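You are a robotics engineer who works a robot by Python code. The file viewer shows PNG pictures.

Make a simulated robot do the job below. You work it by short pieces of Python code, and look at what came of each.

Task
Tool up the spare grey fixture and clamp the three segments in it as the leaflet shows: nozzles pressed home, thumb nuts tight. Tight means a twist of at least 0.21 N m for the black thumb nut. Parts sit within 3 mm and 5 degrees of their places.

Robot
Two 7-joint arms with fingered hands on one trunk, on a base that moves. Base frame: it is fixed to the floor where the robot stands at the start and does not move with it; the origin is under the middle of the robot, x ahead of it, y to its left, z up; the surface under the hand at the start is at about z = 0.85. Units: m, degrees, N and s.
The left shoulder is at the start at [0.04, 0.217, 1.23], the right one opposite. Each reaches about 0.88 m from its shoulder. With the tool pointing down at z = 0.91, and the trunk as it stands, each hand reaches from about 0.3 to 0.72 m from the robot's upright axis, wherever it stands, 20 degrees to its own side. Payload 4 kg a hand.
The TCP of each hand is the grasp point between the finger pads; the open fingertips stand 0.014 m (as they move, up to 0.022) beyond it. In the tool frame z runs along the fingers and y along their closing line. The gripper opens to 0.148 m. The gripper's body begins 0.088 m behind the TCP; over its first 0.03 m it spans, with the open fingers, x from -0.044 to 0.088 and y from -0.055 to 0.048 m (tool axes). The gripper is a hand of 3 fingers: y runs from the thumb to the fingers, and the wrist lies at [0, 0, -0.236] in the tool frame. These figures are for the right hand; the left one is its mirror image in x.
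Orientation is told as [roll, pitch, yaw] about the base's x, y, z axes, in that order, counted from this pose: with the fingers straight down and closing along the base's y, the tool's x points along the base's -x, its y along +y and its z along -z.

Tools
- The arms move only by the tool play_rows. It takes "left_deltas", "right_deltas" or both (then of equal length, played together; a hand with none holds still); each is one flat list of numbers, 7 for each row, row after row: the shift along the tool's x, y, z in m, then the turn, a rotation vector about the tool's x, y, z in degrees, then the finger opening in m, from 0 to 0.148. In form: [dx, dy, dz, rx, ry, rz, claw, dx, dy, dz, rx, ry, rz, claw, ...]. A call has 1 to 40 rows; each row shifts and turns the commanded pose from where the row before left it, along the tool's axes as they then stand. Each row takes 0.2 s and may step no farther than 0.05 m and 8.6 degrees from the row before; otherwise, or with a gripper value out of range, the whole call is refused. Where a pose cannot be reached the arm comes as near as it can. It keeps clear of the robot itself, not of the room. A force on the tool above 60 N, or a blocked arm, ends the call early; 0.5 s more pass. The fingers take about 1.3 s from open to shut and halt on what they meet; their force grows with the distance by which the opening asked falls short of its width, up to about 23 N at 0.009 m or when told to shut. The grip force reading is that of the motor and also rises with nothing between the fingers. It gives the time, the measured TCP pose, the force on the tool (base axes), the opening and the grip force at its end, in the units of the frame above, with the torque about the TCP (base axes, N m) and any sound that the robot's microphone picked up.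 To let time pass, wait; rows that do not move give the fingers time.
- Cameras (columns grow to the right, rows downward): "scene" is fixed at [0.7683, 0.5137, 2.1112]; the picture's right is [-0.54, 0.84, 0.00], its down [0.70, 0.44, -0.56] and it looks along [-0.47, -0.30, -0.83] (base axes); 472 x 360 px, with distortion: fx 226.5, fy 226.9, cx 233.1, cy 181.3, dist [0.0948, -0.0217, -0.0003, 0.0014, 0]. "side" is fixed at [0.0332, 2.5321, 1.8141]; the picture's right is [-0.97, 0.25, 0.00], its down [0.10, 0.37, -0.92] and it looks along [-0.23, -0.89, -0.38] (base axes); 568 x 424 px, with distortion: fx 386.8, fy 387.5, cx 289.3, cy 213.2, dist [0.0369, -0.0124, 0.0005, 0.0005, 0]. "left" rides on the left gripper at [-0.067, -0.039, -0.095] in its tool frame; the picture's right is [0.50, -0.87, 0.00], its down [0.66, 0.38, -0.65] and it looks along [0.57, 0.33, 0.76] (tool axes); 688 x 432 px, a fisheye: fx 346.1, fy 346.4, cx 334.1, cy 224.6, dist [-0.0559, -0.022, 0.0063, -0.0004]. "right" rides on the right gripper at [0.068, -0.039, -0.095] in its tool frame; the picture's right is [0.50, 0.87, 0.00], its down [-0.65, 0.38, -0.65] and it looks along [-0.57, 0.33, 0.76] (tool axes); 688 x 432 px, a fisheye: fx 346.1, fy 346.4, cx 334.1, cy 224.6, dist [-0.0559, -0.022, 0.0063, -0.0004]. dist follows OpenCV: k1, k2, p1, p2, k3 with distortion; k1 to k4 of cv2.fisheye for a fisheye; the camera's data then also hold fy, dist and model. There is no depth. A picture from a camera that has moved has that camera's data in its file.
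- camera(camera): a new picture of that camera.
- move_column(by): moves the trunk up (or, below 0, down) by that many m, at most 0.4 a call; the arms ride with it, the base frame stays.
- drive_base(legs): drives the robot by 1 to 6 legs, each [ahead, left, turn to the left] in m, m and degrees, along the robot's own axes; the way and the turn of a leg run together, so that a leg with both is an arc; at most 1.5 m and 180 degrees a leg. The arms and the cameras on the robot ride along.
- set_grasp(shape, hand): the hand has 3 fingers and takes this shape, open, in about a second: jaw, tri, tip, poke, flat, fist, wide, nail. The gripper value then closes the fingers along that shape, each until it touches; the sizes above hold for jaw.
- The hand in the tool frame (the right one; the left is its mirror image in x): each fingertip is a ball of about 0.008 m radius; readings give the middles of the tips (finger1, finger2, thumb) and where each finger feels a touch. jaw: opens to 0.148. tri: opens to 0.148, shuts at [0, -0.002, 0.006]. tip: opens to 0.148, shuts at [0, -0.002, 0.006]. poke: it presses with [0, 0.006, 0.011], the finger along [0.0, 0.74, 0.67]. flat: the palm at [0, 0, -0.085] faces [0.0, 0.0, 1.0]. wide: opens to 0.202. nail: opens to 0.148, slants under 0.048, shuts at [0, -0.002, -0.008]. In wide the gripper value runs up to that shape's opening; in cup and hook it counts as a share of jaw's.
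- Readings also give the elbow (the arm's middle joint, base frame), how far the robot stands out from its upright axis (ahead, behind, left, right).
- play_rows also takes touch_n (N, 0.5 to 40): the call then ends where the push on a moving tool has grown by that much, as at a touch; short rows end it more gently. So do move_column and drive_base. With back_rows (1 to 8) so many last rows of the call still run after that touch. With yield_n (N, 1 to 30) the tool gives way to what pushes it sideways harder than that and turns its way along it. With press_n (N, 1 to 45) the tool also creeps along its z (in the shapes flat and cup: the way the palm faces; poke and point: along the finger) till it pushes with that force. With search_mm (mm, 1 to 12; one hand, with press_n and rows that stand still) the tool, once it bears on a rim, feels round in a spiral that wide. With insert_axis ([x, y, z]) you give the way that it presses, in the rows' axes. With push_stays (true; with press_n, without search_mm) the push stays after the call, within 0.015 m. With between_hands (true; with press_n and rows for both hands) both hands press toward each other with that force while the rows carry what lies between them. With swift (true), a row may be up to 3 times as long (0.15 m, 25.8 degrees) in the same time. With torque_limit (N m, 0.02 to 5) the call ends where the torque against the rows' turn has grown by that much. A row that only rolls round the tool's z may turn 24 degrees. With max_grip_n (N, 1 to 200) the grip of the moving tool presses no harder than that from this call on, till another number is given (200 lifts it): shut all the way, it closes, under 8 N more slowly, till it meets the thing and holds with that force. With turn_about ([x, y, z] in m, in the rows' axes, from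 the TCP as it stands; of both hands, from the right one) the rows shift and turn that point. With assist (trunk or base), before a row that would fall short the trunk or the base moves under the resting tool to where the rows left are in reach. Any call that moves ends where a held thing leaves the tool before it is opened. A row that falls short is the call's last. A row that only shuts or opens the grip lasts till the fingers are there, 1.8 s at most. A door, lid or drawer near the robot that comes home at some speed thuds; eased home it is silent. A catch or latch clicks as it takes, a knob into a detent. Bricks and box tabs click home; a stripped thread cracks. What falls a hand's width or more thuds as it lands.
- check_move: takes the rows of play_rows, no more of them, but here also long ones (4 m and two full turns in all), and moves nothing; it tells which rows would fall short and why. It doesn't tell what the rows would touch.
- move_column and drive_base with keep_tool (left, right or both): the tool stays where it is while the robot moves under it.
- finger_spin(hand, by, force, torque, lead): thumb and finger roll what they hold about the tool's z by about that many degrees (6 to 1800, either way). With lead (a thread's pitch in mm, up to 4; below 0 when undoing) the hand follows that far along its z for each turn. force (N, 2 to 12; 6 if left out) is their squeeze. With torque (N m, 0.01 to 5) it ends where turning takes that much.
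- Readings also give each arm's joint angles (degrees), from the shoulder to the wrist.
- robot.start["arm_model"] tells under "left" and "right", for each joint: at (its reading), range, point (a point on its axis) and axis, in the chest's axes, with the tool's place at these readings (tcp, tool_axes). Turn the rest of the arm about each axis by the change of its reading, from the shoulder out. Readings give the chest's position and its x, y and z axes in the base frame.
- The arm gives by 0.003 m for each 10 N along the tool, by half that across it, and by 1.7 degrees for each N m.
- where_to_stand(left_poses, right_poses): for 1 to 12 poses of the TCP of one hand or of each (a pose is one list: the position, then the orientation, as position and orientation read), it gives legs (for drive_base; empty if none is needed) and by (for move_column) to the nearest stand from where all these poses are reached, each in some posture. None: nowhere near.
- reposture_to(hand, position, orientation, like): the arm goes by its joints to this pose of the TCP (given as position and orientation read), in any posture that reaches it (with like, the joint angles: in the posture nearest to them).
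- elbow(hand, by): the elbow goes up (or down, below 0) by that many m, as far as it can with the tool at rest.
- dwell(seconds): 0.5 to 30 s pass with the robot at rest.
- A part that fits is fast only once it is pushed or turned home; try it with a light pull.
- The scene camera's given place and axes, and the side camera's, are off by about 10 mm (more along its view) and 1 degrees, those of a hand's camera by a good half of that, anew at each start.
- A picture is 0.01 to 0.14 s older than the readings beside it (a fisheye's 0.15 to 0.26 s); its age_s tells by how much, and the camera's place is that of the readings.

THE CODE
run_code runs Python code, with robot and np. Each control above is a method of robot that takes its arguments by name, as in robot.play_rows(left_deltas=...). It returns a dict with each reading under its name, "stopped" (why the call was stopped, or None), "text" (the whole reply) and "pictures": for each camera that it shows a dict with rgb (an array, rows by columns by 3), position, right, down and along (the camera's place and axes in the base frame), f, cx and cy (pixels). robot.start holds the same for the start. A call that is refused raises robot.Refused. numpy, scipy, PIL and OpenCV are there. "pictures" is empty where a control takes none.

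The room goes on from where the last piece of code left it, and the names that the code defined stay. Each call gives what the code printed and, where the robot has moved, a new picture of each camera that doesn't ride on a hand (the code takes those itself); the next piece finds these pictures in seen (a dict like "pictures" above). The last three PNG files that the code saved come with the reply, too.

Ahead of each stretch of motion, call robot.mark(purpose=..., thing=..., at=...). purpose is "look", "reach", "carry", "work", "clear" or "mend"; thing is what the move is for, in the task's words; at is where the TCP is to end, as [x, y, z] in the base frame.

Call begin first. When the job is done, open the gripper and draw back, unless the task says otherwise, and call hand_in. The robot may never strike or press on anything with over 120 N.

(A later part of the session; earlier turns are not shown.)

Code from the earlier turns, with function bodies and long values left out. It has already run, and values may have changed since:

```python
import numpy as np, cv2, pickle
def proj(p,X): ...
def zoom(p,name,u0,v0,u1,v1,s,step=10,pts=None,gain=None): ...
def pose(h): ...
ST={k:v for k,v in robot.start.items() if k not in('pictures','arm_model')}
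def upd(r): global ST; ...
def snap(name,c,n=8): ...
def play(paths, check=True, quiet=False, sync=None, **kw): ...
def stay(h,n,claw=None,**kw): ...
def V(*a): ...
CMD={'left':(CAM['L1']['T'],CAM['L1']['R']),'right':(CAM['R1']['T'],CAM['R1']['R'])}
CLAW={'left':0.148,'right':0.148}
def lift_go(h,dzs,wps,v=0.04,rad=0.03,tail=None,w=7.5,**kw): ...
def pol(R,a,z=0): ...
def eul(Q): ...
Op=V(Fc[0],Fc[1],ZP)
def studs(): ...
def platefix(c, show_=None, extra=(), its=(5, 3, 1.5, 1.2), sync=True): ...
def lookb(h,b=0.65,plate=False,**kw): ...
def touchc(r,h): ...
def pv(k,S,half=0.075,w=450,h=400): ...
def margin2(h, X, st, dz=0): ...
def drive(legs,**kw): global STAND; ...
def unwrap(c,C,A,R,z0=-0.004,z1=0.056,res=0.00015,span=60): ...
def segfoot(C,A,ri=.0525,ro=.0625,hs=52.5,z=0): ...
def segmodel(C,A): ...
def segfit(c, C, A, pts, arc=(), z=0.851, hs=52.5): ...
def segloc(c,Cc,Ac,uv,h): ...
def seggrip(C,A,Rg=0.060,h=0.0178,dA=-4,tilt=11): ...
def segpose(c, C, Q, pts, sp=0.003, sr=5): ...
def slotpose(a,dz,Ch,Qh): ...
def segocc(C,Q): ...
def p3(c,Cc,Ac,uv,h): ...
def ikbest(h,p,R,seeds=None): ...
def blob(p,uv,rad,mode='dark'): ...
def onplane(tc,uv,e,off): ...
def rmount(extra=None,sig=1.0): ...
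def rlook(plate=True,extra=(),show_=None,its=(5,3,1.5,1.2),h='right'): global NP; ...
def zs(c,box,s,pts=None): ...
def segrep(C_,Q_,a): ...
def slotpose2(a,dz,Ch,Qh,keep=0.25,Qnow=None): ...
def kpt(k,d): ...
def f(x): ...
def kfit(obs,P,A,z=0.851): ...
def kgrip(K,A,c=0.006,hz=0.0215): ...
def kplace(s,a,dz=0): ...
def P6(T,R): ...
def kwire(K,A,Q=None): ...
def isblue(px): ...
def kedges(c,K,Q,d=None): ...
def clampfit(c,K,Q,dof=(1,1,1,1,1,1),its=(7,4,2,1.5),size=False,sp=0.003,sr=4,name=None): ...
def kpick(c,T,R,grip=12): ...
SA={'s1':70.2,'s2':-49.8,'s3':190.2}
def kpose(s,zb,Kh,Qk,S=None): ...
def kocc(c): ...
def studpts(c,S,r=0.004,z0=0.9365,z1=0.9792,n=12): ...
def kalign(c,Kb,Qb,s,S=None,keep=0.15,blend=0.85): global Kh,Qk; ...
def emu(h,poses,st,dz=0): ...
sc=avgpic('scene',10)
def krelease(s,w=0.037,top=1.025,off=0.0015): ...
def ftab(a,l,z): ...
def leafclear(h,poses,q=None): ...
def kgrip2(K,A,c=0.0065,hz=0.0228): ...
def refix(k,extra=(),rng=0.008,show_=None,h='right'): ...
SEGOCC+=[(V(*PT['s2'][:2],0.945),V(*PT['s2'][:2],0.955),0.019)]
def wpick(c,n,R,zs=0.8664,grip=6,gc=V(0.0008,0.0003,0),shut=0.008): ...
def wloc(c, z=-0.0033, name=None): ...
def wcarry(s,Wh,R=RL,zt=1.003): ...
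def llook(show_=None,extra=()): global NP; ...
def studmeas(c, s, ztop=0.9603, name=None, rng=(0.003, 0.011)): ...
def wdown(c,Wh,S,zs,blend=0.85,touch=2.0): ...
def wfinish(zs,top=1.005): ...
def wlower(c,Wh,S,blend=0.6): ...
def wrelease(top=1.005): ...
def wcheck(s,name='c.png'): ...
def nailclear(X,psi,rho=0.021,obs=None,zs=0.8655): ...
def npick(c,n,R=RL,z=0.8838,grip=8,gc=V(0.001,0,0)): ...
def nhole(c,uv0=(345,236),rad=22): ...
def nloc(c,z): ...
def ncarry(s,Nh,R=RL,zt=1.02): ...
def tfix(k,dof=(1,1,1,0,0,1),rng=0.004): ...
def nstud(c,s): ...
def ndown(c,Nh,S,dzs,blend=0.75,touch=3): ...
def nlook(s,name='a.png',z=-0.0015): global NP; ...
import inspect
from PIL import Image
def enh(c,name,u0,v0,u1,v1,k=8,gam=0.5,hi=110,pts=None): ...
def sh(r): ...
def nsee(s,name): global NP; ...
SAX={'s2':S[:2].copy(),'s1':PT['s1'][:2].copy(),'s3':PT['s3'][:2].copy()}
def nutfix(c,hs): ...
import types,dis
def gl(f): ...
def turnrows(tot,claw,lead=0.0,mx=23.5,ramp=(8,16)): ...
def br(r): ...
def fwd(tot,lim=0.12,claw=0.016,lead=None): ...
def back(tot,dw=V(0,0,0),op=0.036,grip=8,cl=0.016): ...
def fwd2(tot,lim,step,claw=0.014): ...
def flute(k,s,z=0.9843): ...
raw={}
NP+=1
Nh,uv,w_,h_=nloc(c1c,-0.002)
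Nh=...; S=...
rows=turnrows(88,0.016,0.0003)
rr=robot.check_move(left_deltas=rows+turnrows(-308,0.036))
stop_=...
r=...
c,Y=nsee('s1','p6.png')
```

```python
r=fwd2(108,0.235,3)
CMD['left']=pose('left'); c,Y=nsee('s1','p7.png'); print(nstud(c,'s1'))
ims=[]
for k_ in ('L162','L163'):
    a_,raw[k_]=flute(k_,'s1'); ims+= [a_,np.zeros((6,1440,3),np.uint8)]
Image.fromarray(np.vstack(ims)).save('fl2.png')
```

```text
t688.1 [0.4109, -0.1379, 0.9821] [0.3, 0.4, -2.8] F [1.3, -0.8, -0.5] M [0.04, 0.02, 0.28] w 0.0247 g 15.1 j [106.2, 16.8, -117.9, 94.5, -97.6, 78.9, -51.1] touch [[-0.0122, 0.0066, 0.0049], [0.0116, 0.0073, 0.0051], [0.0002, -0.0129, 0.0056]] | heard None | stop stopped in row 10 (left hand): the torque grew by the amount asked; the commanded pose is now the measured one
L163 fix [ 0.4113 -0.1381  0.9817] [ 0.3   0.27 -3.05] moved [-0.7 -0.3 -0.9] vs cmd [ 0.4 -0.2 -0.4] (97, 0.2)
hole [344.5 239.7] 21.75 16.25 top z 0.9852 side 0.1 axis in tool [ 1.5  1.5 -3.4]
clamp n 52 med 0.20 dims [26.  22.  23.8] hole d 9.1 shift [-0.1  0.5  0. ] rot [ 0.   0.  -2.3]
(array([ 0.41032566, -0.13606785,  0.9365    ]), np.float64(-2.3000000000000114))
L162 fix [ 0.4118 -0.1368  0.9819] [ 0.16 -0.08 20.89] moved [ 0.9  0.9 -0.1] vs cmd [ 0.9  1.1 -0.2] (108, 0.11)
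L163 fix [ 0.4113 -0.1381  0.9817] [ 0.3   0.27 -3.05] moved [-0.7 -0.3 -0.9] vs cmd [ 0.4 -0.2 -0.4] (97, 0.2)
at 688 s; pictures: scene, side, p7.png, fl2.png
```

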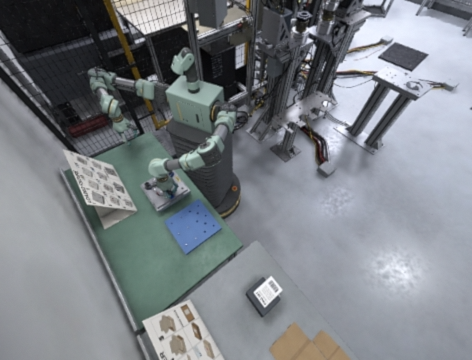

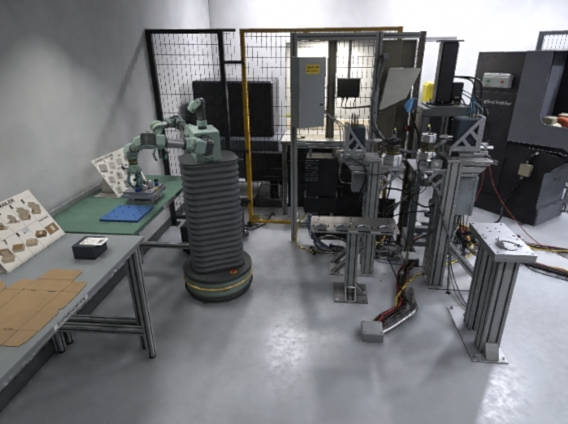

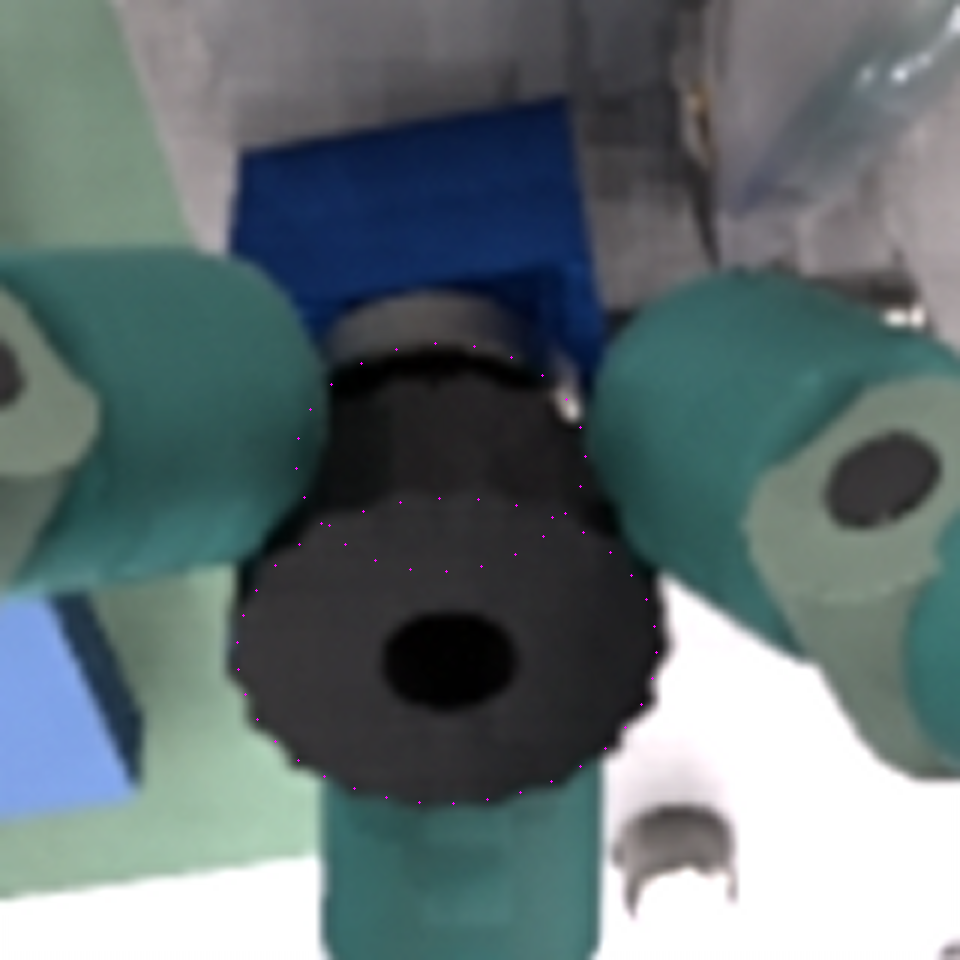

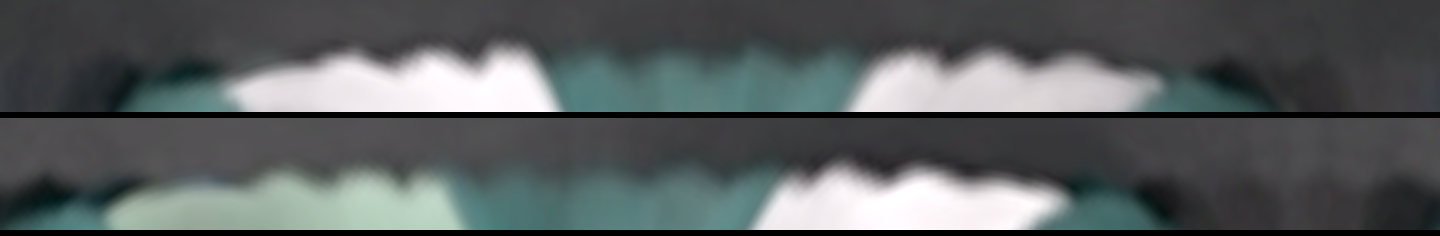

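```python
CMD['left']=(c['T'].copy(),c['R'].copy()); CLAW['left']=0.014
p0,Rc=CMD['left']; E=V(0.45,-0.14,1.09)
robot.mark(purpose='clear',thing='thumb nut',at=[float(x) for x in E])
r=play({'left':([(p0,Rc)],[0.036])},max_grip_n=8)
r=lift_go('left',[0.005,0.012],[(V(p0[0],p0[1],1.03),None,0.06),(E,None,0.12)],v=0.025,rad=[0.02])
r=stay('left',3,0.12)
NP+=1; k='L%d'%NP; c0=snap(k,'left',10)
Image.fromarray(np.clip(c0['rgb'],0,255).astype(np.uint8)).resize((1376,864),Image.LANCZOS).save('f1.png')
c=tfix(k)
```

```text
t689.5 [0.4098, -0.1384, 0.9815] [0.2, 0.3, -3.2] F[0.43, -0.41, 0.31] w0.0374 g0.1
t691.8 [0.4492, -0.1412, 1.0902] [0.2, 0.3, -3.2] F[-0.5, 0.2, -0.2] w0.1171 g0.0
t692.5 [0.4491, -0.1412, 1.0901] [0.2, 0.3, -3.2] F[0.04, -0.12, 0.09] w0.1179 g0.1
L164 fix [ 0.4487 -0.1396  1.0898] [ 0.22  0.34 -3.33] moved [-0.3  0.8 -0.8] vs cmd [-1.3  0.4 -0.2] (185, 0.1)
at 693 s; pictures: scene, side, f1.png
```

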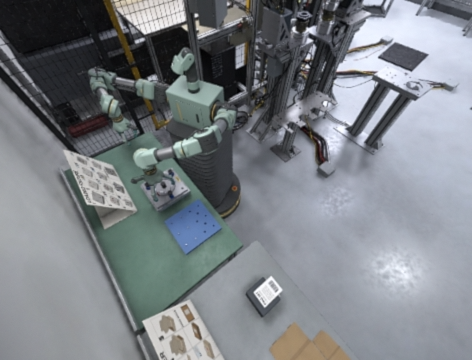

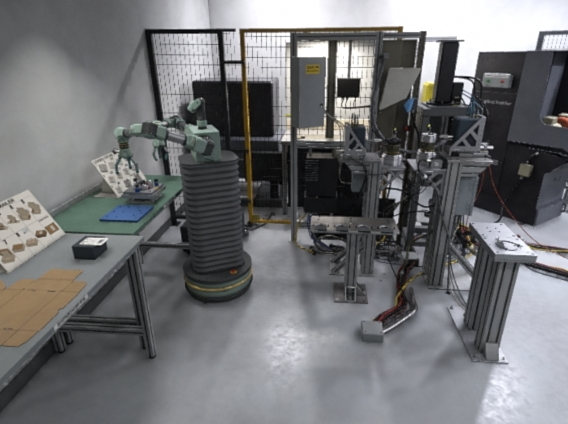

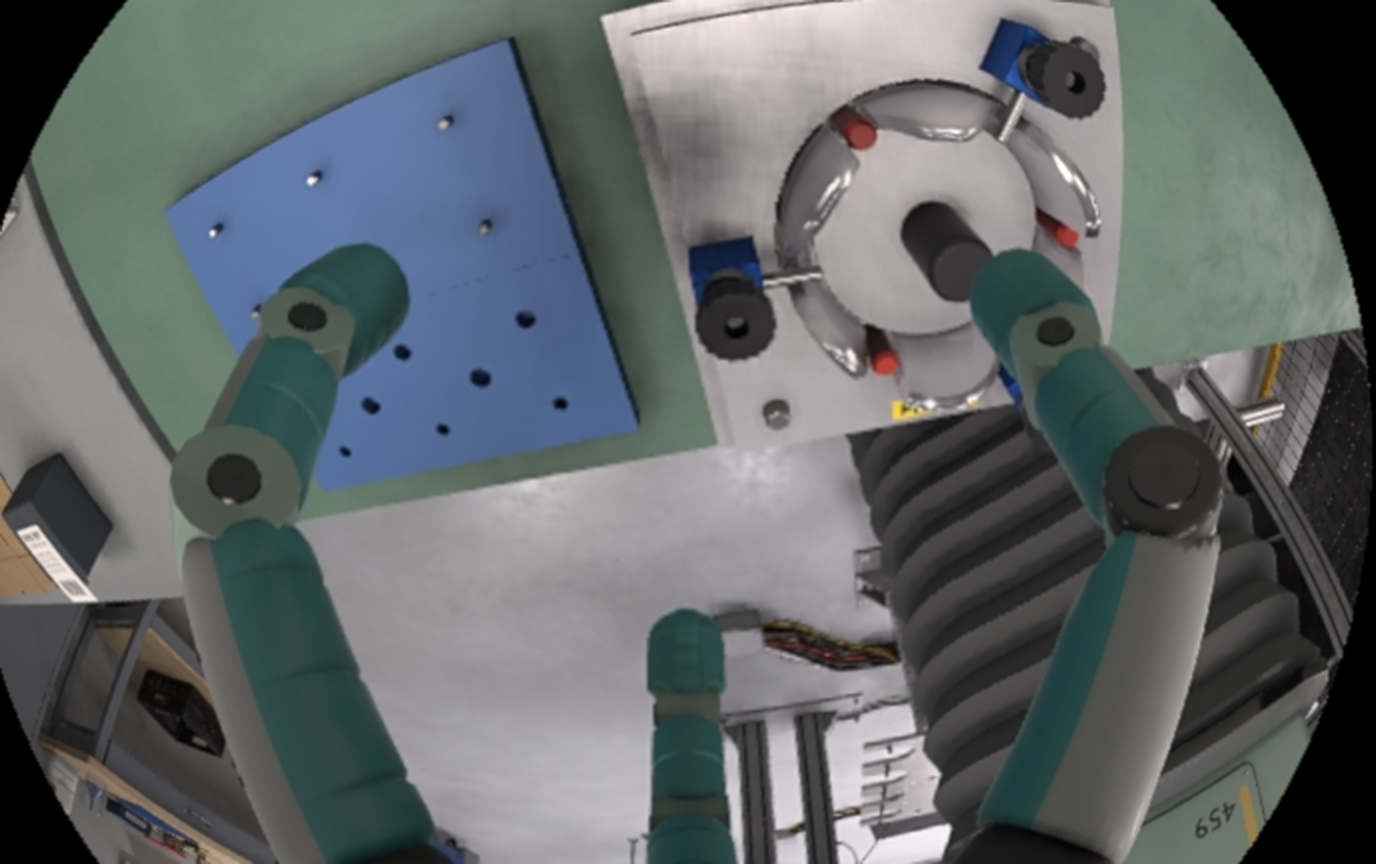

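```python
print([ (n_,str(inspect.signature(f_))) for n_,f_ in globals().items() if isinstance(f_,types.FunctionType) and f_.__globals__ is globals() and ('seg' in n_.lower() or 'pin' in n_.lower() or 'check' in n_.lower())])
for s_ in ('s1','s2'):
    print(s_,nstud(c,s_))
Image.fromarray(np.clip(c0['rgb'][0:230,330:570],0,255).astype(np.uint8)).resize((1200,1150),Image.LANCZOS).save('f2.png')
cr=snap('Rend','right',8)
Image.fromarray(np.clip(cr['rgb'],0,255).astype(np.uint8)).resize((1376,864),Image.LANCZOS).save('f3.png')
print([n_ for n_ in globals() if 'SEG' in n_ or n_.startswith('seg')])
```

```text
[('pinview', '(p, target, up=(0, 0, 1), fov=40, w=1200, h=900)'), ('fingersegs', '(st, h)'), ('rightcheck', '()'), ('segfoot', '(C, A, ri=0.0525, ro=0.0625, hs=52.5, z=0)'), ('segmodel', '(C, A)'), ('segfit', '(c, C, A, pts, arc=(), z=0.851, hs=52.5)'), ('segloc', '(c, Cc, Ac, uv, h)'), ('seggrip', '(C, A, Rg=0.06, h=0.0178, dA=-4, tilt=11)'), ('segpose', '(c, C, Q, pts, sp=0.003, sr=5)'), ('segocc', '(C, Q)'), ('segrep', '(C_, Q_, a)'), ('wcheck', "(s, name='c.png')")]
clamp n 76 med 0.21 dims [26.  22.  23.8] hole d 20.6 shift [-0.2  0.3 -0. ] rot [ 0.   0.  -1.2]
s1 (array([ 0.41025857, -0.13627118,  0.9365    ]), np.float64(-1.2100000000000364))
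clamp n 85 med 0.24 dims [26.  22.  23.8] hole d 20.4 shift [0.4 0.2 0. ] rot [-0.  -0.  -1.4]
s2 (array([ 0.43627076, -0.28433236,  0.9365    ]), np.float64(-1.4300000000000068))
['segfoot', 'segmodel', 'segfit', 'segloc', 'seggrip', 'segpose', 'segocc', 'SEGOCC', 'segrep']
at 693 s; pictures: f2.png, f3.png
```

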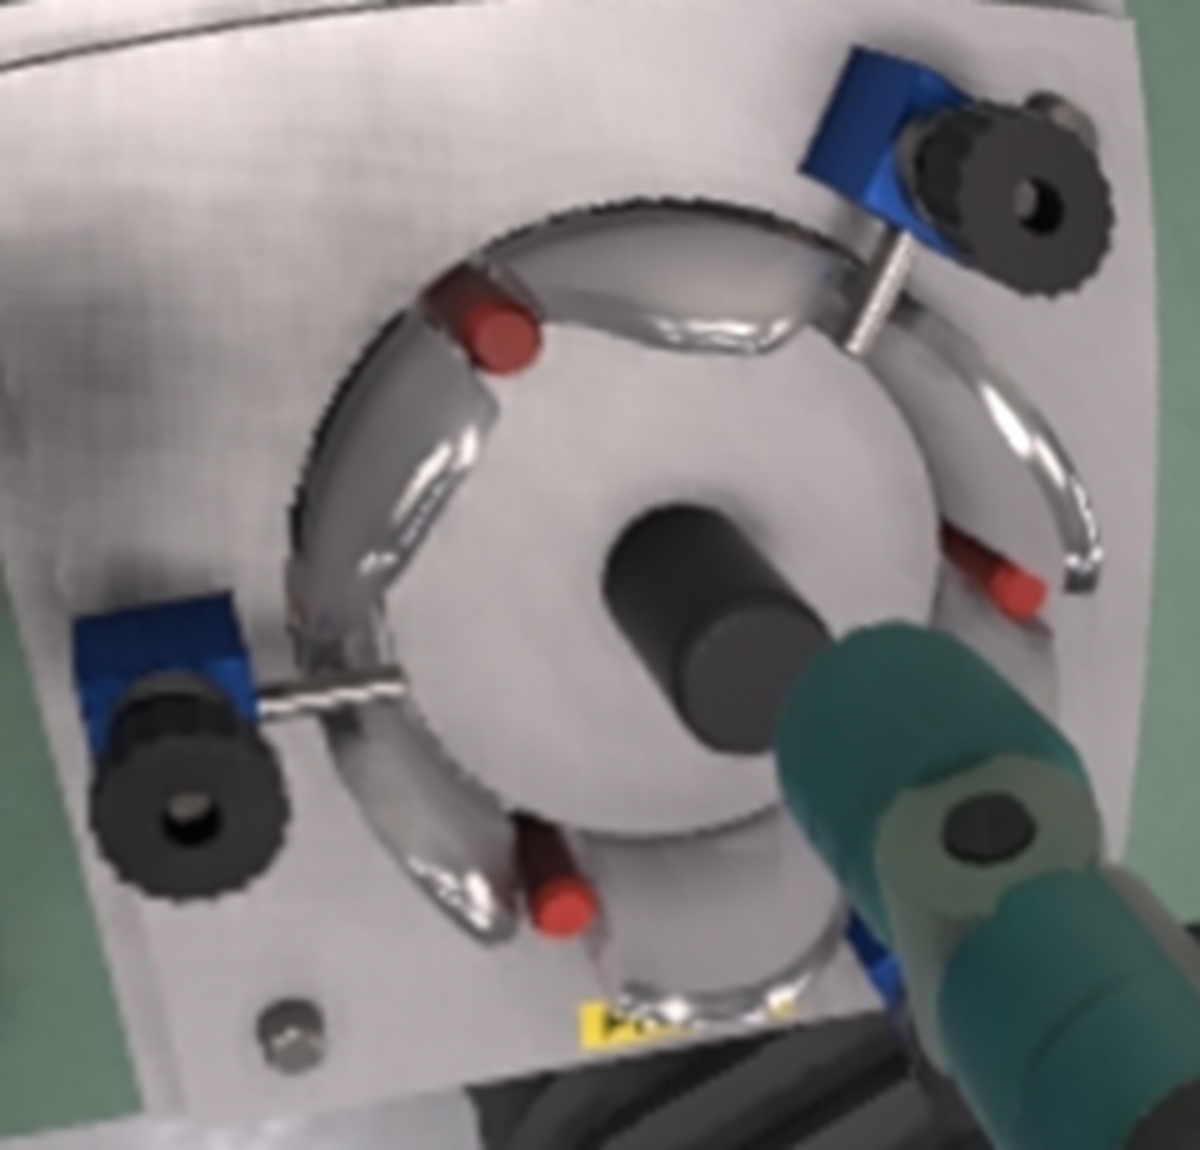

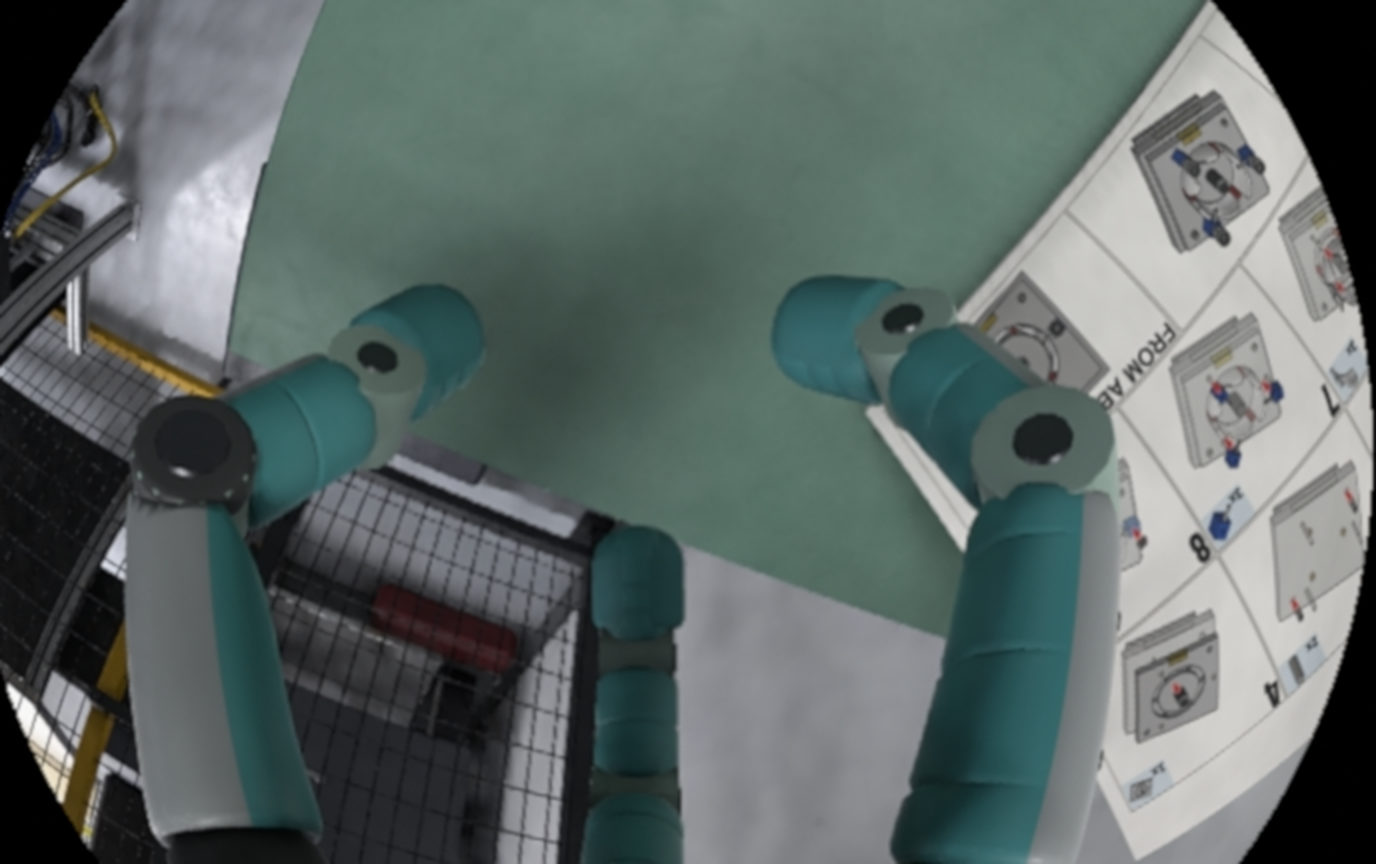

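```python
print(type(SEGOCC),len(SEGOCC),[np.shape(x) for x in SEGOCC][:4])
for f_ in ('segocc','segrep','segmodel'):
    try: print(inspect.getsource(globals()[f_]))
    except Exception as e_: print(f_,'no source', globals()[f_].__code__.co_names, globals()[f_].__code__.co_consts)
ims=[]
for k_ in ('L159','L161','L163'):
    cc_=tfix(k_); uv=proj(cc_,np.array([V(*SAX['s3'],0.975)]))[0]; print(k_,uv)
    u0,v0=int(np.clip(uv[0]-50,0,588)),int(np.clip(uv[1]-50,0,332))
    ims.append(cv2.resize(np.clip(cc_['rgb'][v0:v0+100,u0:u0+100],0,255).astype(np.uint8),(450,450),interpolation=cv2.INTER_CUBIC))
Image.fromarray(np.hstack(ims)).save('f4.png')
sc=snap('Send','scene',12); uv=proj(sc,np.array([Op]))[0]; u0,v0=int(uv[0]-45),int(uv[1]-40)
Image.fromarray(np.clip(sc['rgb'][v0:v0+90,u0:u0+100],0,255).astype(np.uint8)).resize((1000,900),Image.LANCZOS).save('f5.png')
```

```text
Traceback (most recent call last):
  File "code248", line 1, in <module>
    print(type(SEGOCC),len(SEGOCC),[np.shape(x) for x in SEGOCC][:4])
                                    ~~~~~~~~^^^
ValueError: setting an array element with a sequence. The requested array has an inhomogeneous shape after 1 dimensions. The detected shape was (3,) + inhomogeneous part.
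at 693 s; pictures: none, as the robot has not moved
```

```python
print(len(SEGOCC),SEGOCC[0])
ims=[]
for k_ in ('L159','L161','L163'):
    cc_=tfix(k_); uv=proj(cc_,np.array([V(*SAX['s3'],0.975)]))[0]; print(k_,uv)
    u0,v0=int(np.clip(uv[0]-50,0,588)),int(np.clip(uv[1]-50,0,332))
    ims.append(cv2.resize(np.clip(cc_['rgb'][v0:v0+100,u0:u0+100],0,255).astype(np.uint8),(450,450),interpolation=cv2.INTER_CUBIC))
Image.fromarray(np.hstack(ims)).save('f4.png')
sc=snap('Send','scene',12); u0,v0=120,150
Image.fromarray(np.clip(sc['rgb'][v0:v0+80,u0:u0+100],0,255).astype(np.uint8)).resize((1000,800),Image.LANCZOS).save('f5.png')
```

```text
66 (array([ 0.43694387, -0.19991581,  0.93351431]), array([ 0.43026461, -0.18603734,  0.93351431]), 0.01)
L159 fix [ 0.4105 -0.1375  0.9882] [ -0.04  -0.03 -19.39] moved [ 0.1  0.4 -0.2] vs cmd [ -39.5    2.5 -101.8] (100, 0.1)
L159 [607.50888406 215.94136314]
L161 fix [ 0.4083 -0.1374  0.9851] [ 1.8000e-01 -2.0000e-02 -1.0769e+02] moved [-2.6 -0.2  0. ] vs cmd [ -41.7    2.6 -104.9] (134, 0.11)
L161 [ 366.57762337 -153.80736082]
L163 fix [ 0.4113 -0.1381  0.9817] [ 0.3   0.27 -3.05] moved [-0.7 -0.3 -0.9] vs cmd [ -38.7    1.9 -108.3] (97, 0.2)
L163 [575.92037001 277.10228051]
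at 693 s; pictures: f4.png, f5.png
```

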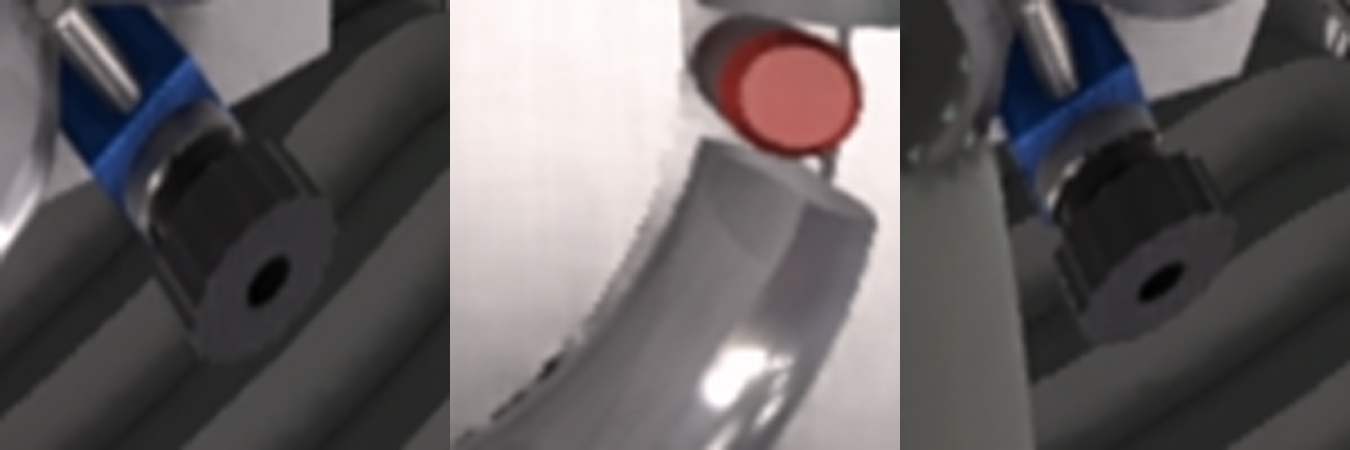

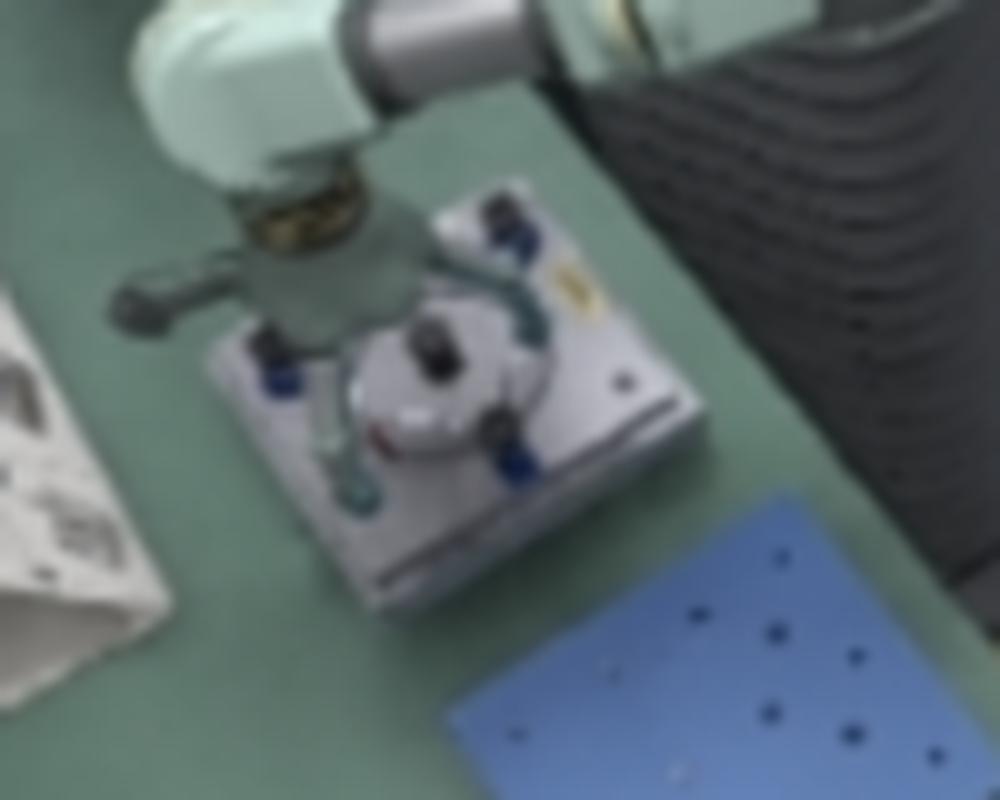

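```python
c=tfix('L164'); P_=[]
for s_ in SA:
    A_=SA[s_]
    for t_ in (-52.5,52.5):
        for h_ in np.linspace(0,0.036,7):
            P_.append(Op+pol(0.0625,A_+t_,h_))
        P_.append(Op+pol(0.0555,A_+t_,0.036))
    for t_ in np.linspace(-52.5,52.5,15): P_.append(Op+pol(0.0625,A_+t_,0.0))
zoom(c,'f6.png',375,25,565,220,6,20,proj(c,np.array(P_)),0.6)
```

```text
L164 fix [ 0.4487 -0.1396  1.0898] [ 0.22  0.34 -3.33] moved [-0.3  0.8 -0.8] vs cmd [-1.3  0.4 -0.2] (185, 0.1)
at 693 s; pictures: f6.png
```

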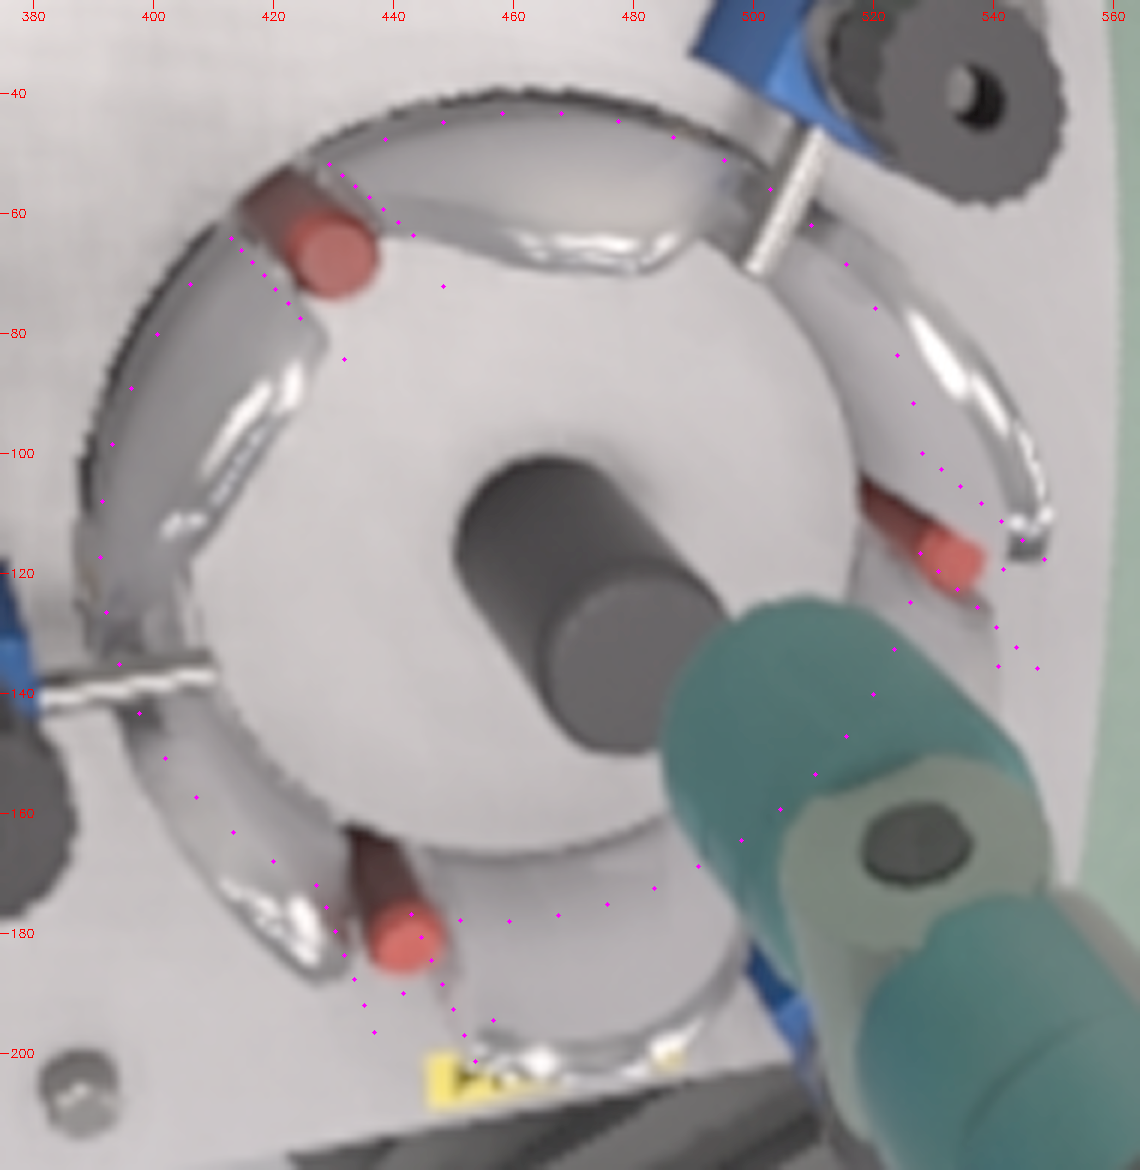

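Request:
hand_in()

```text
Handed in.
```

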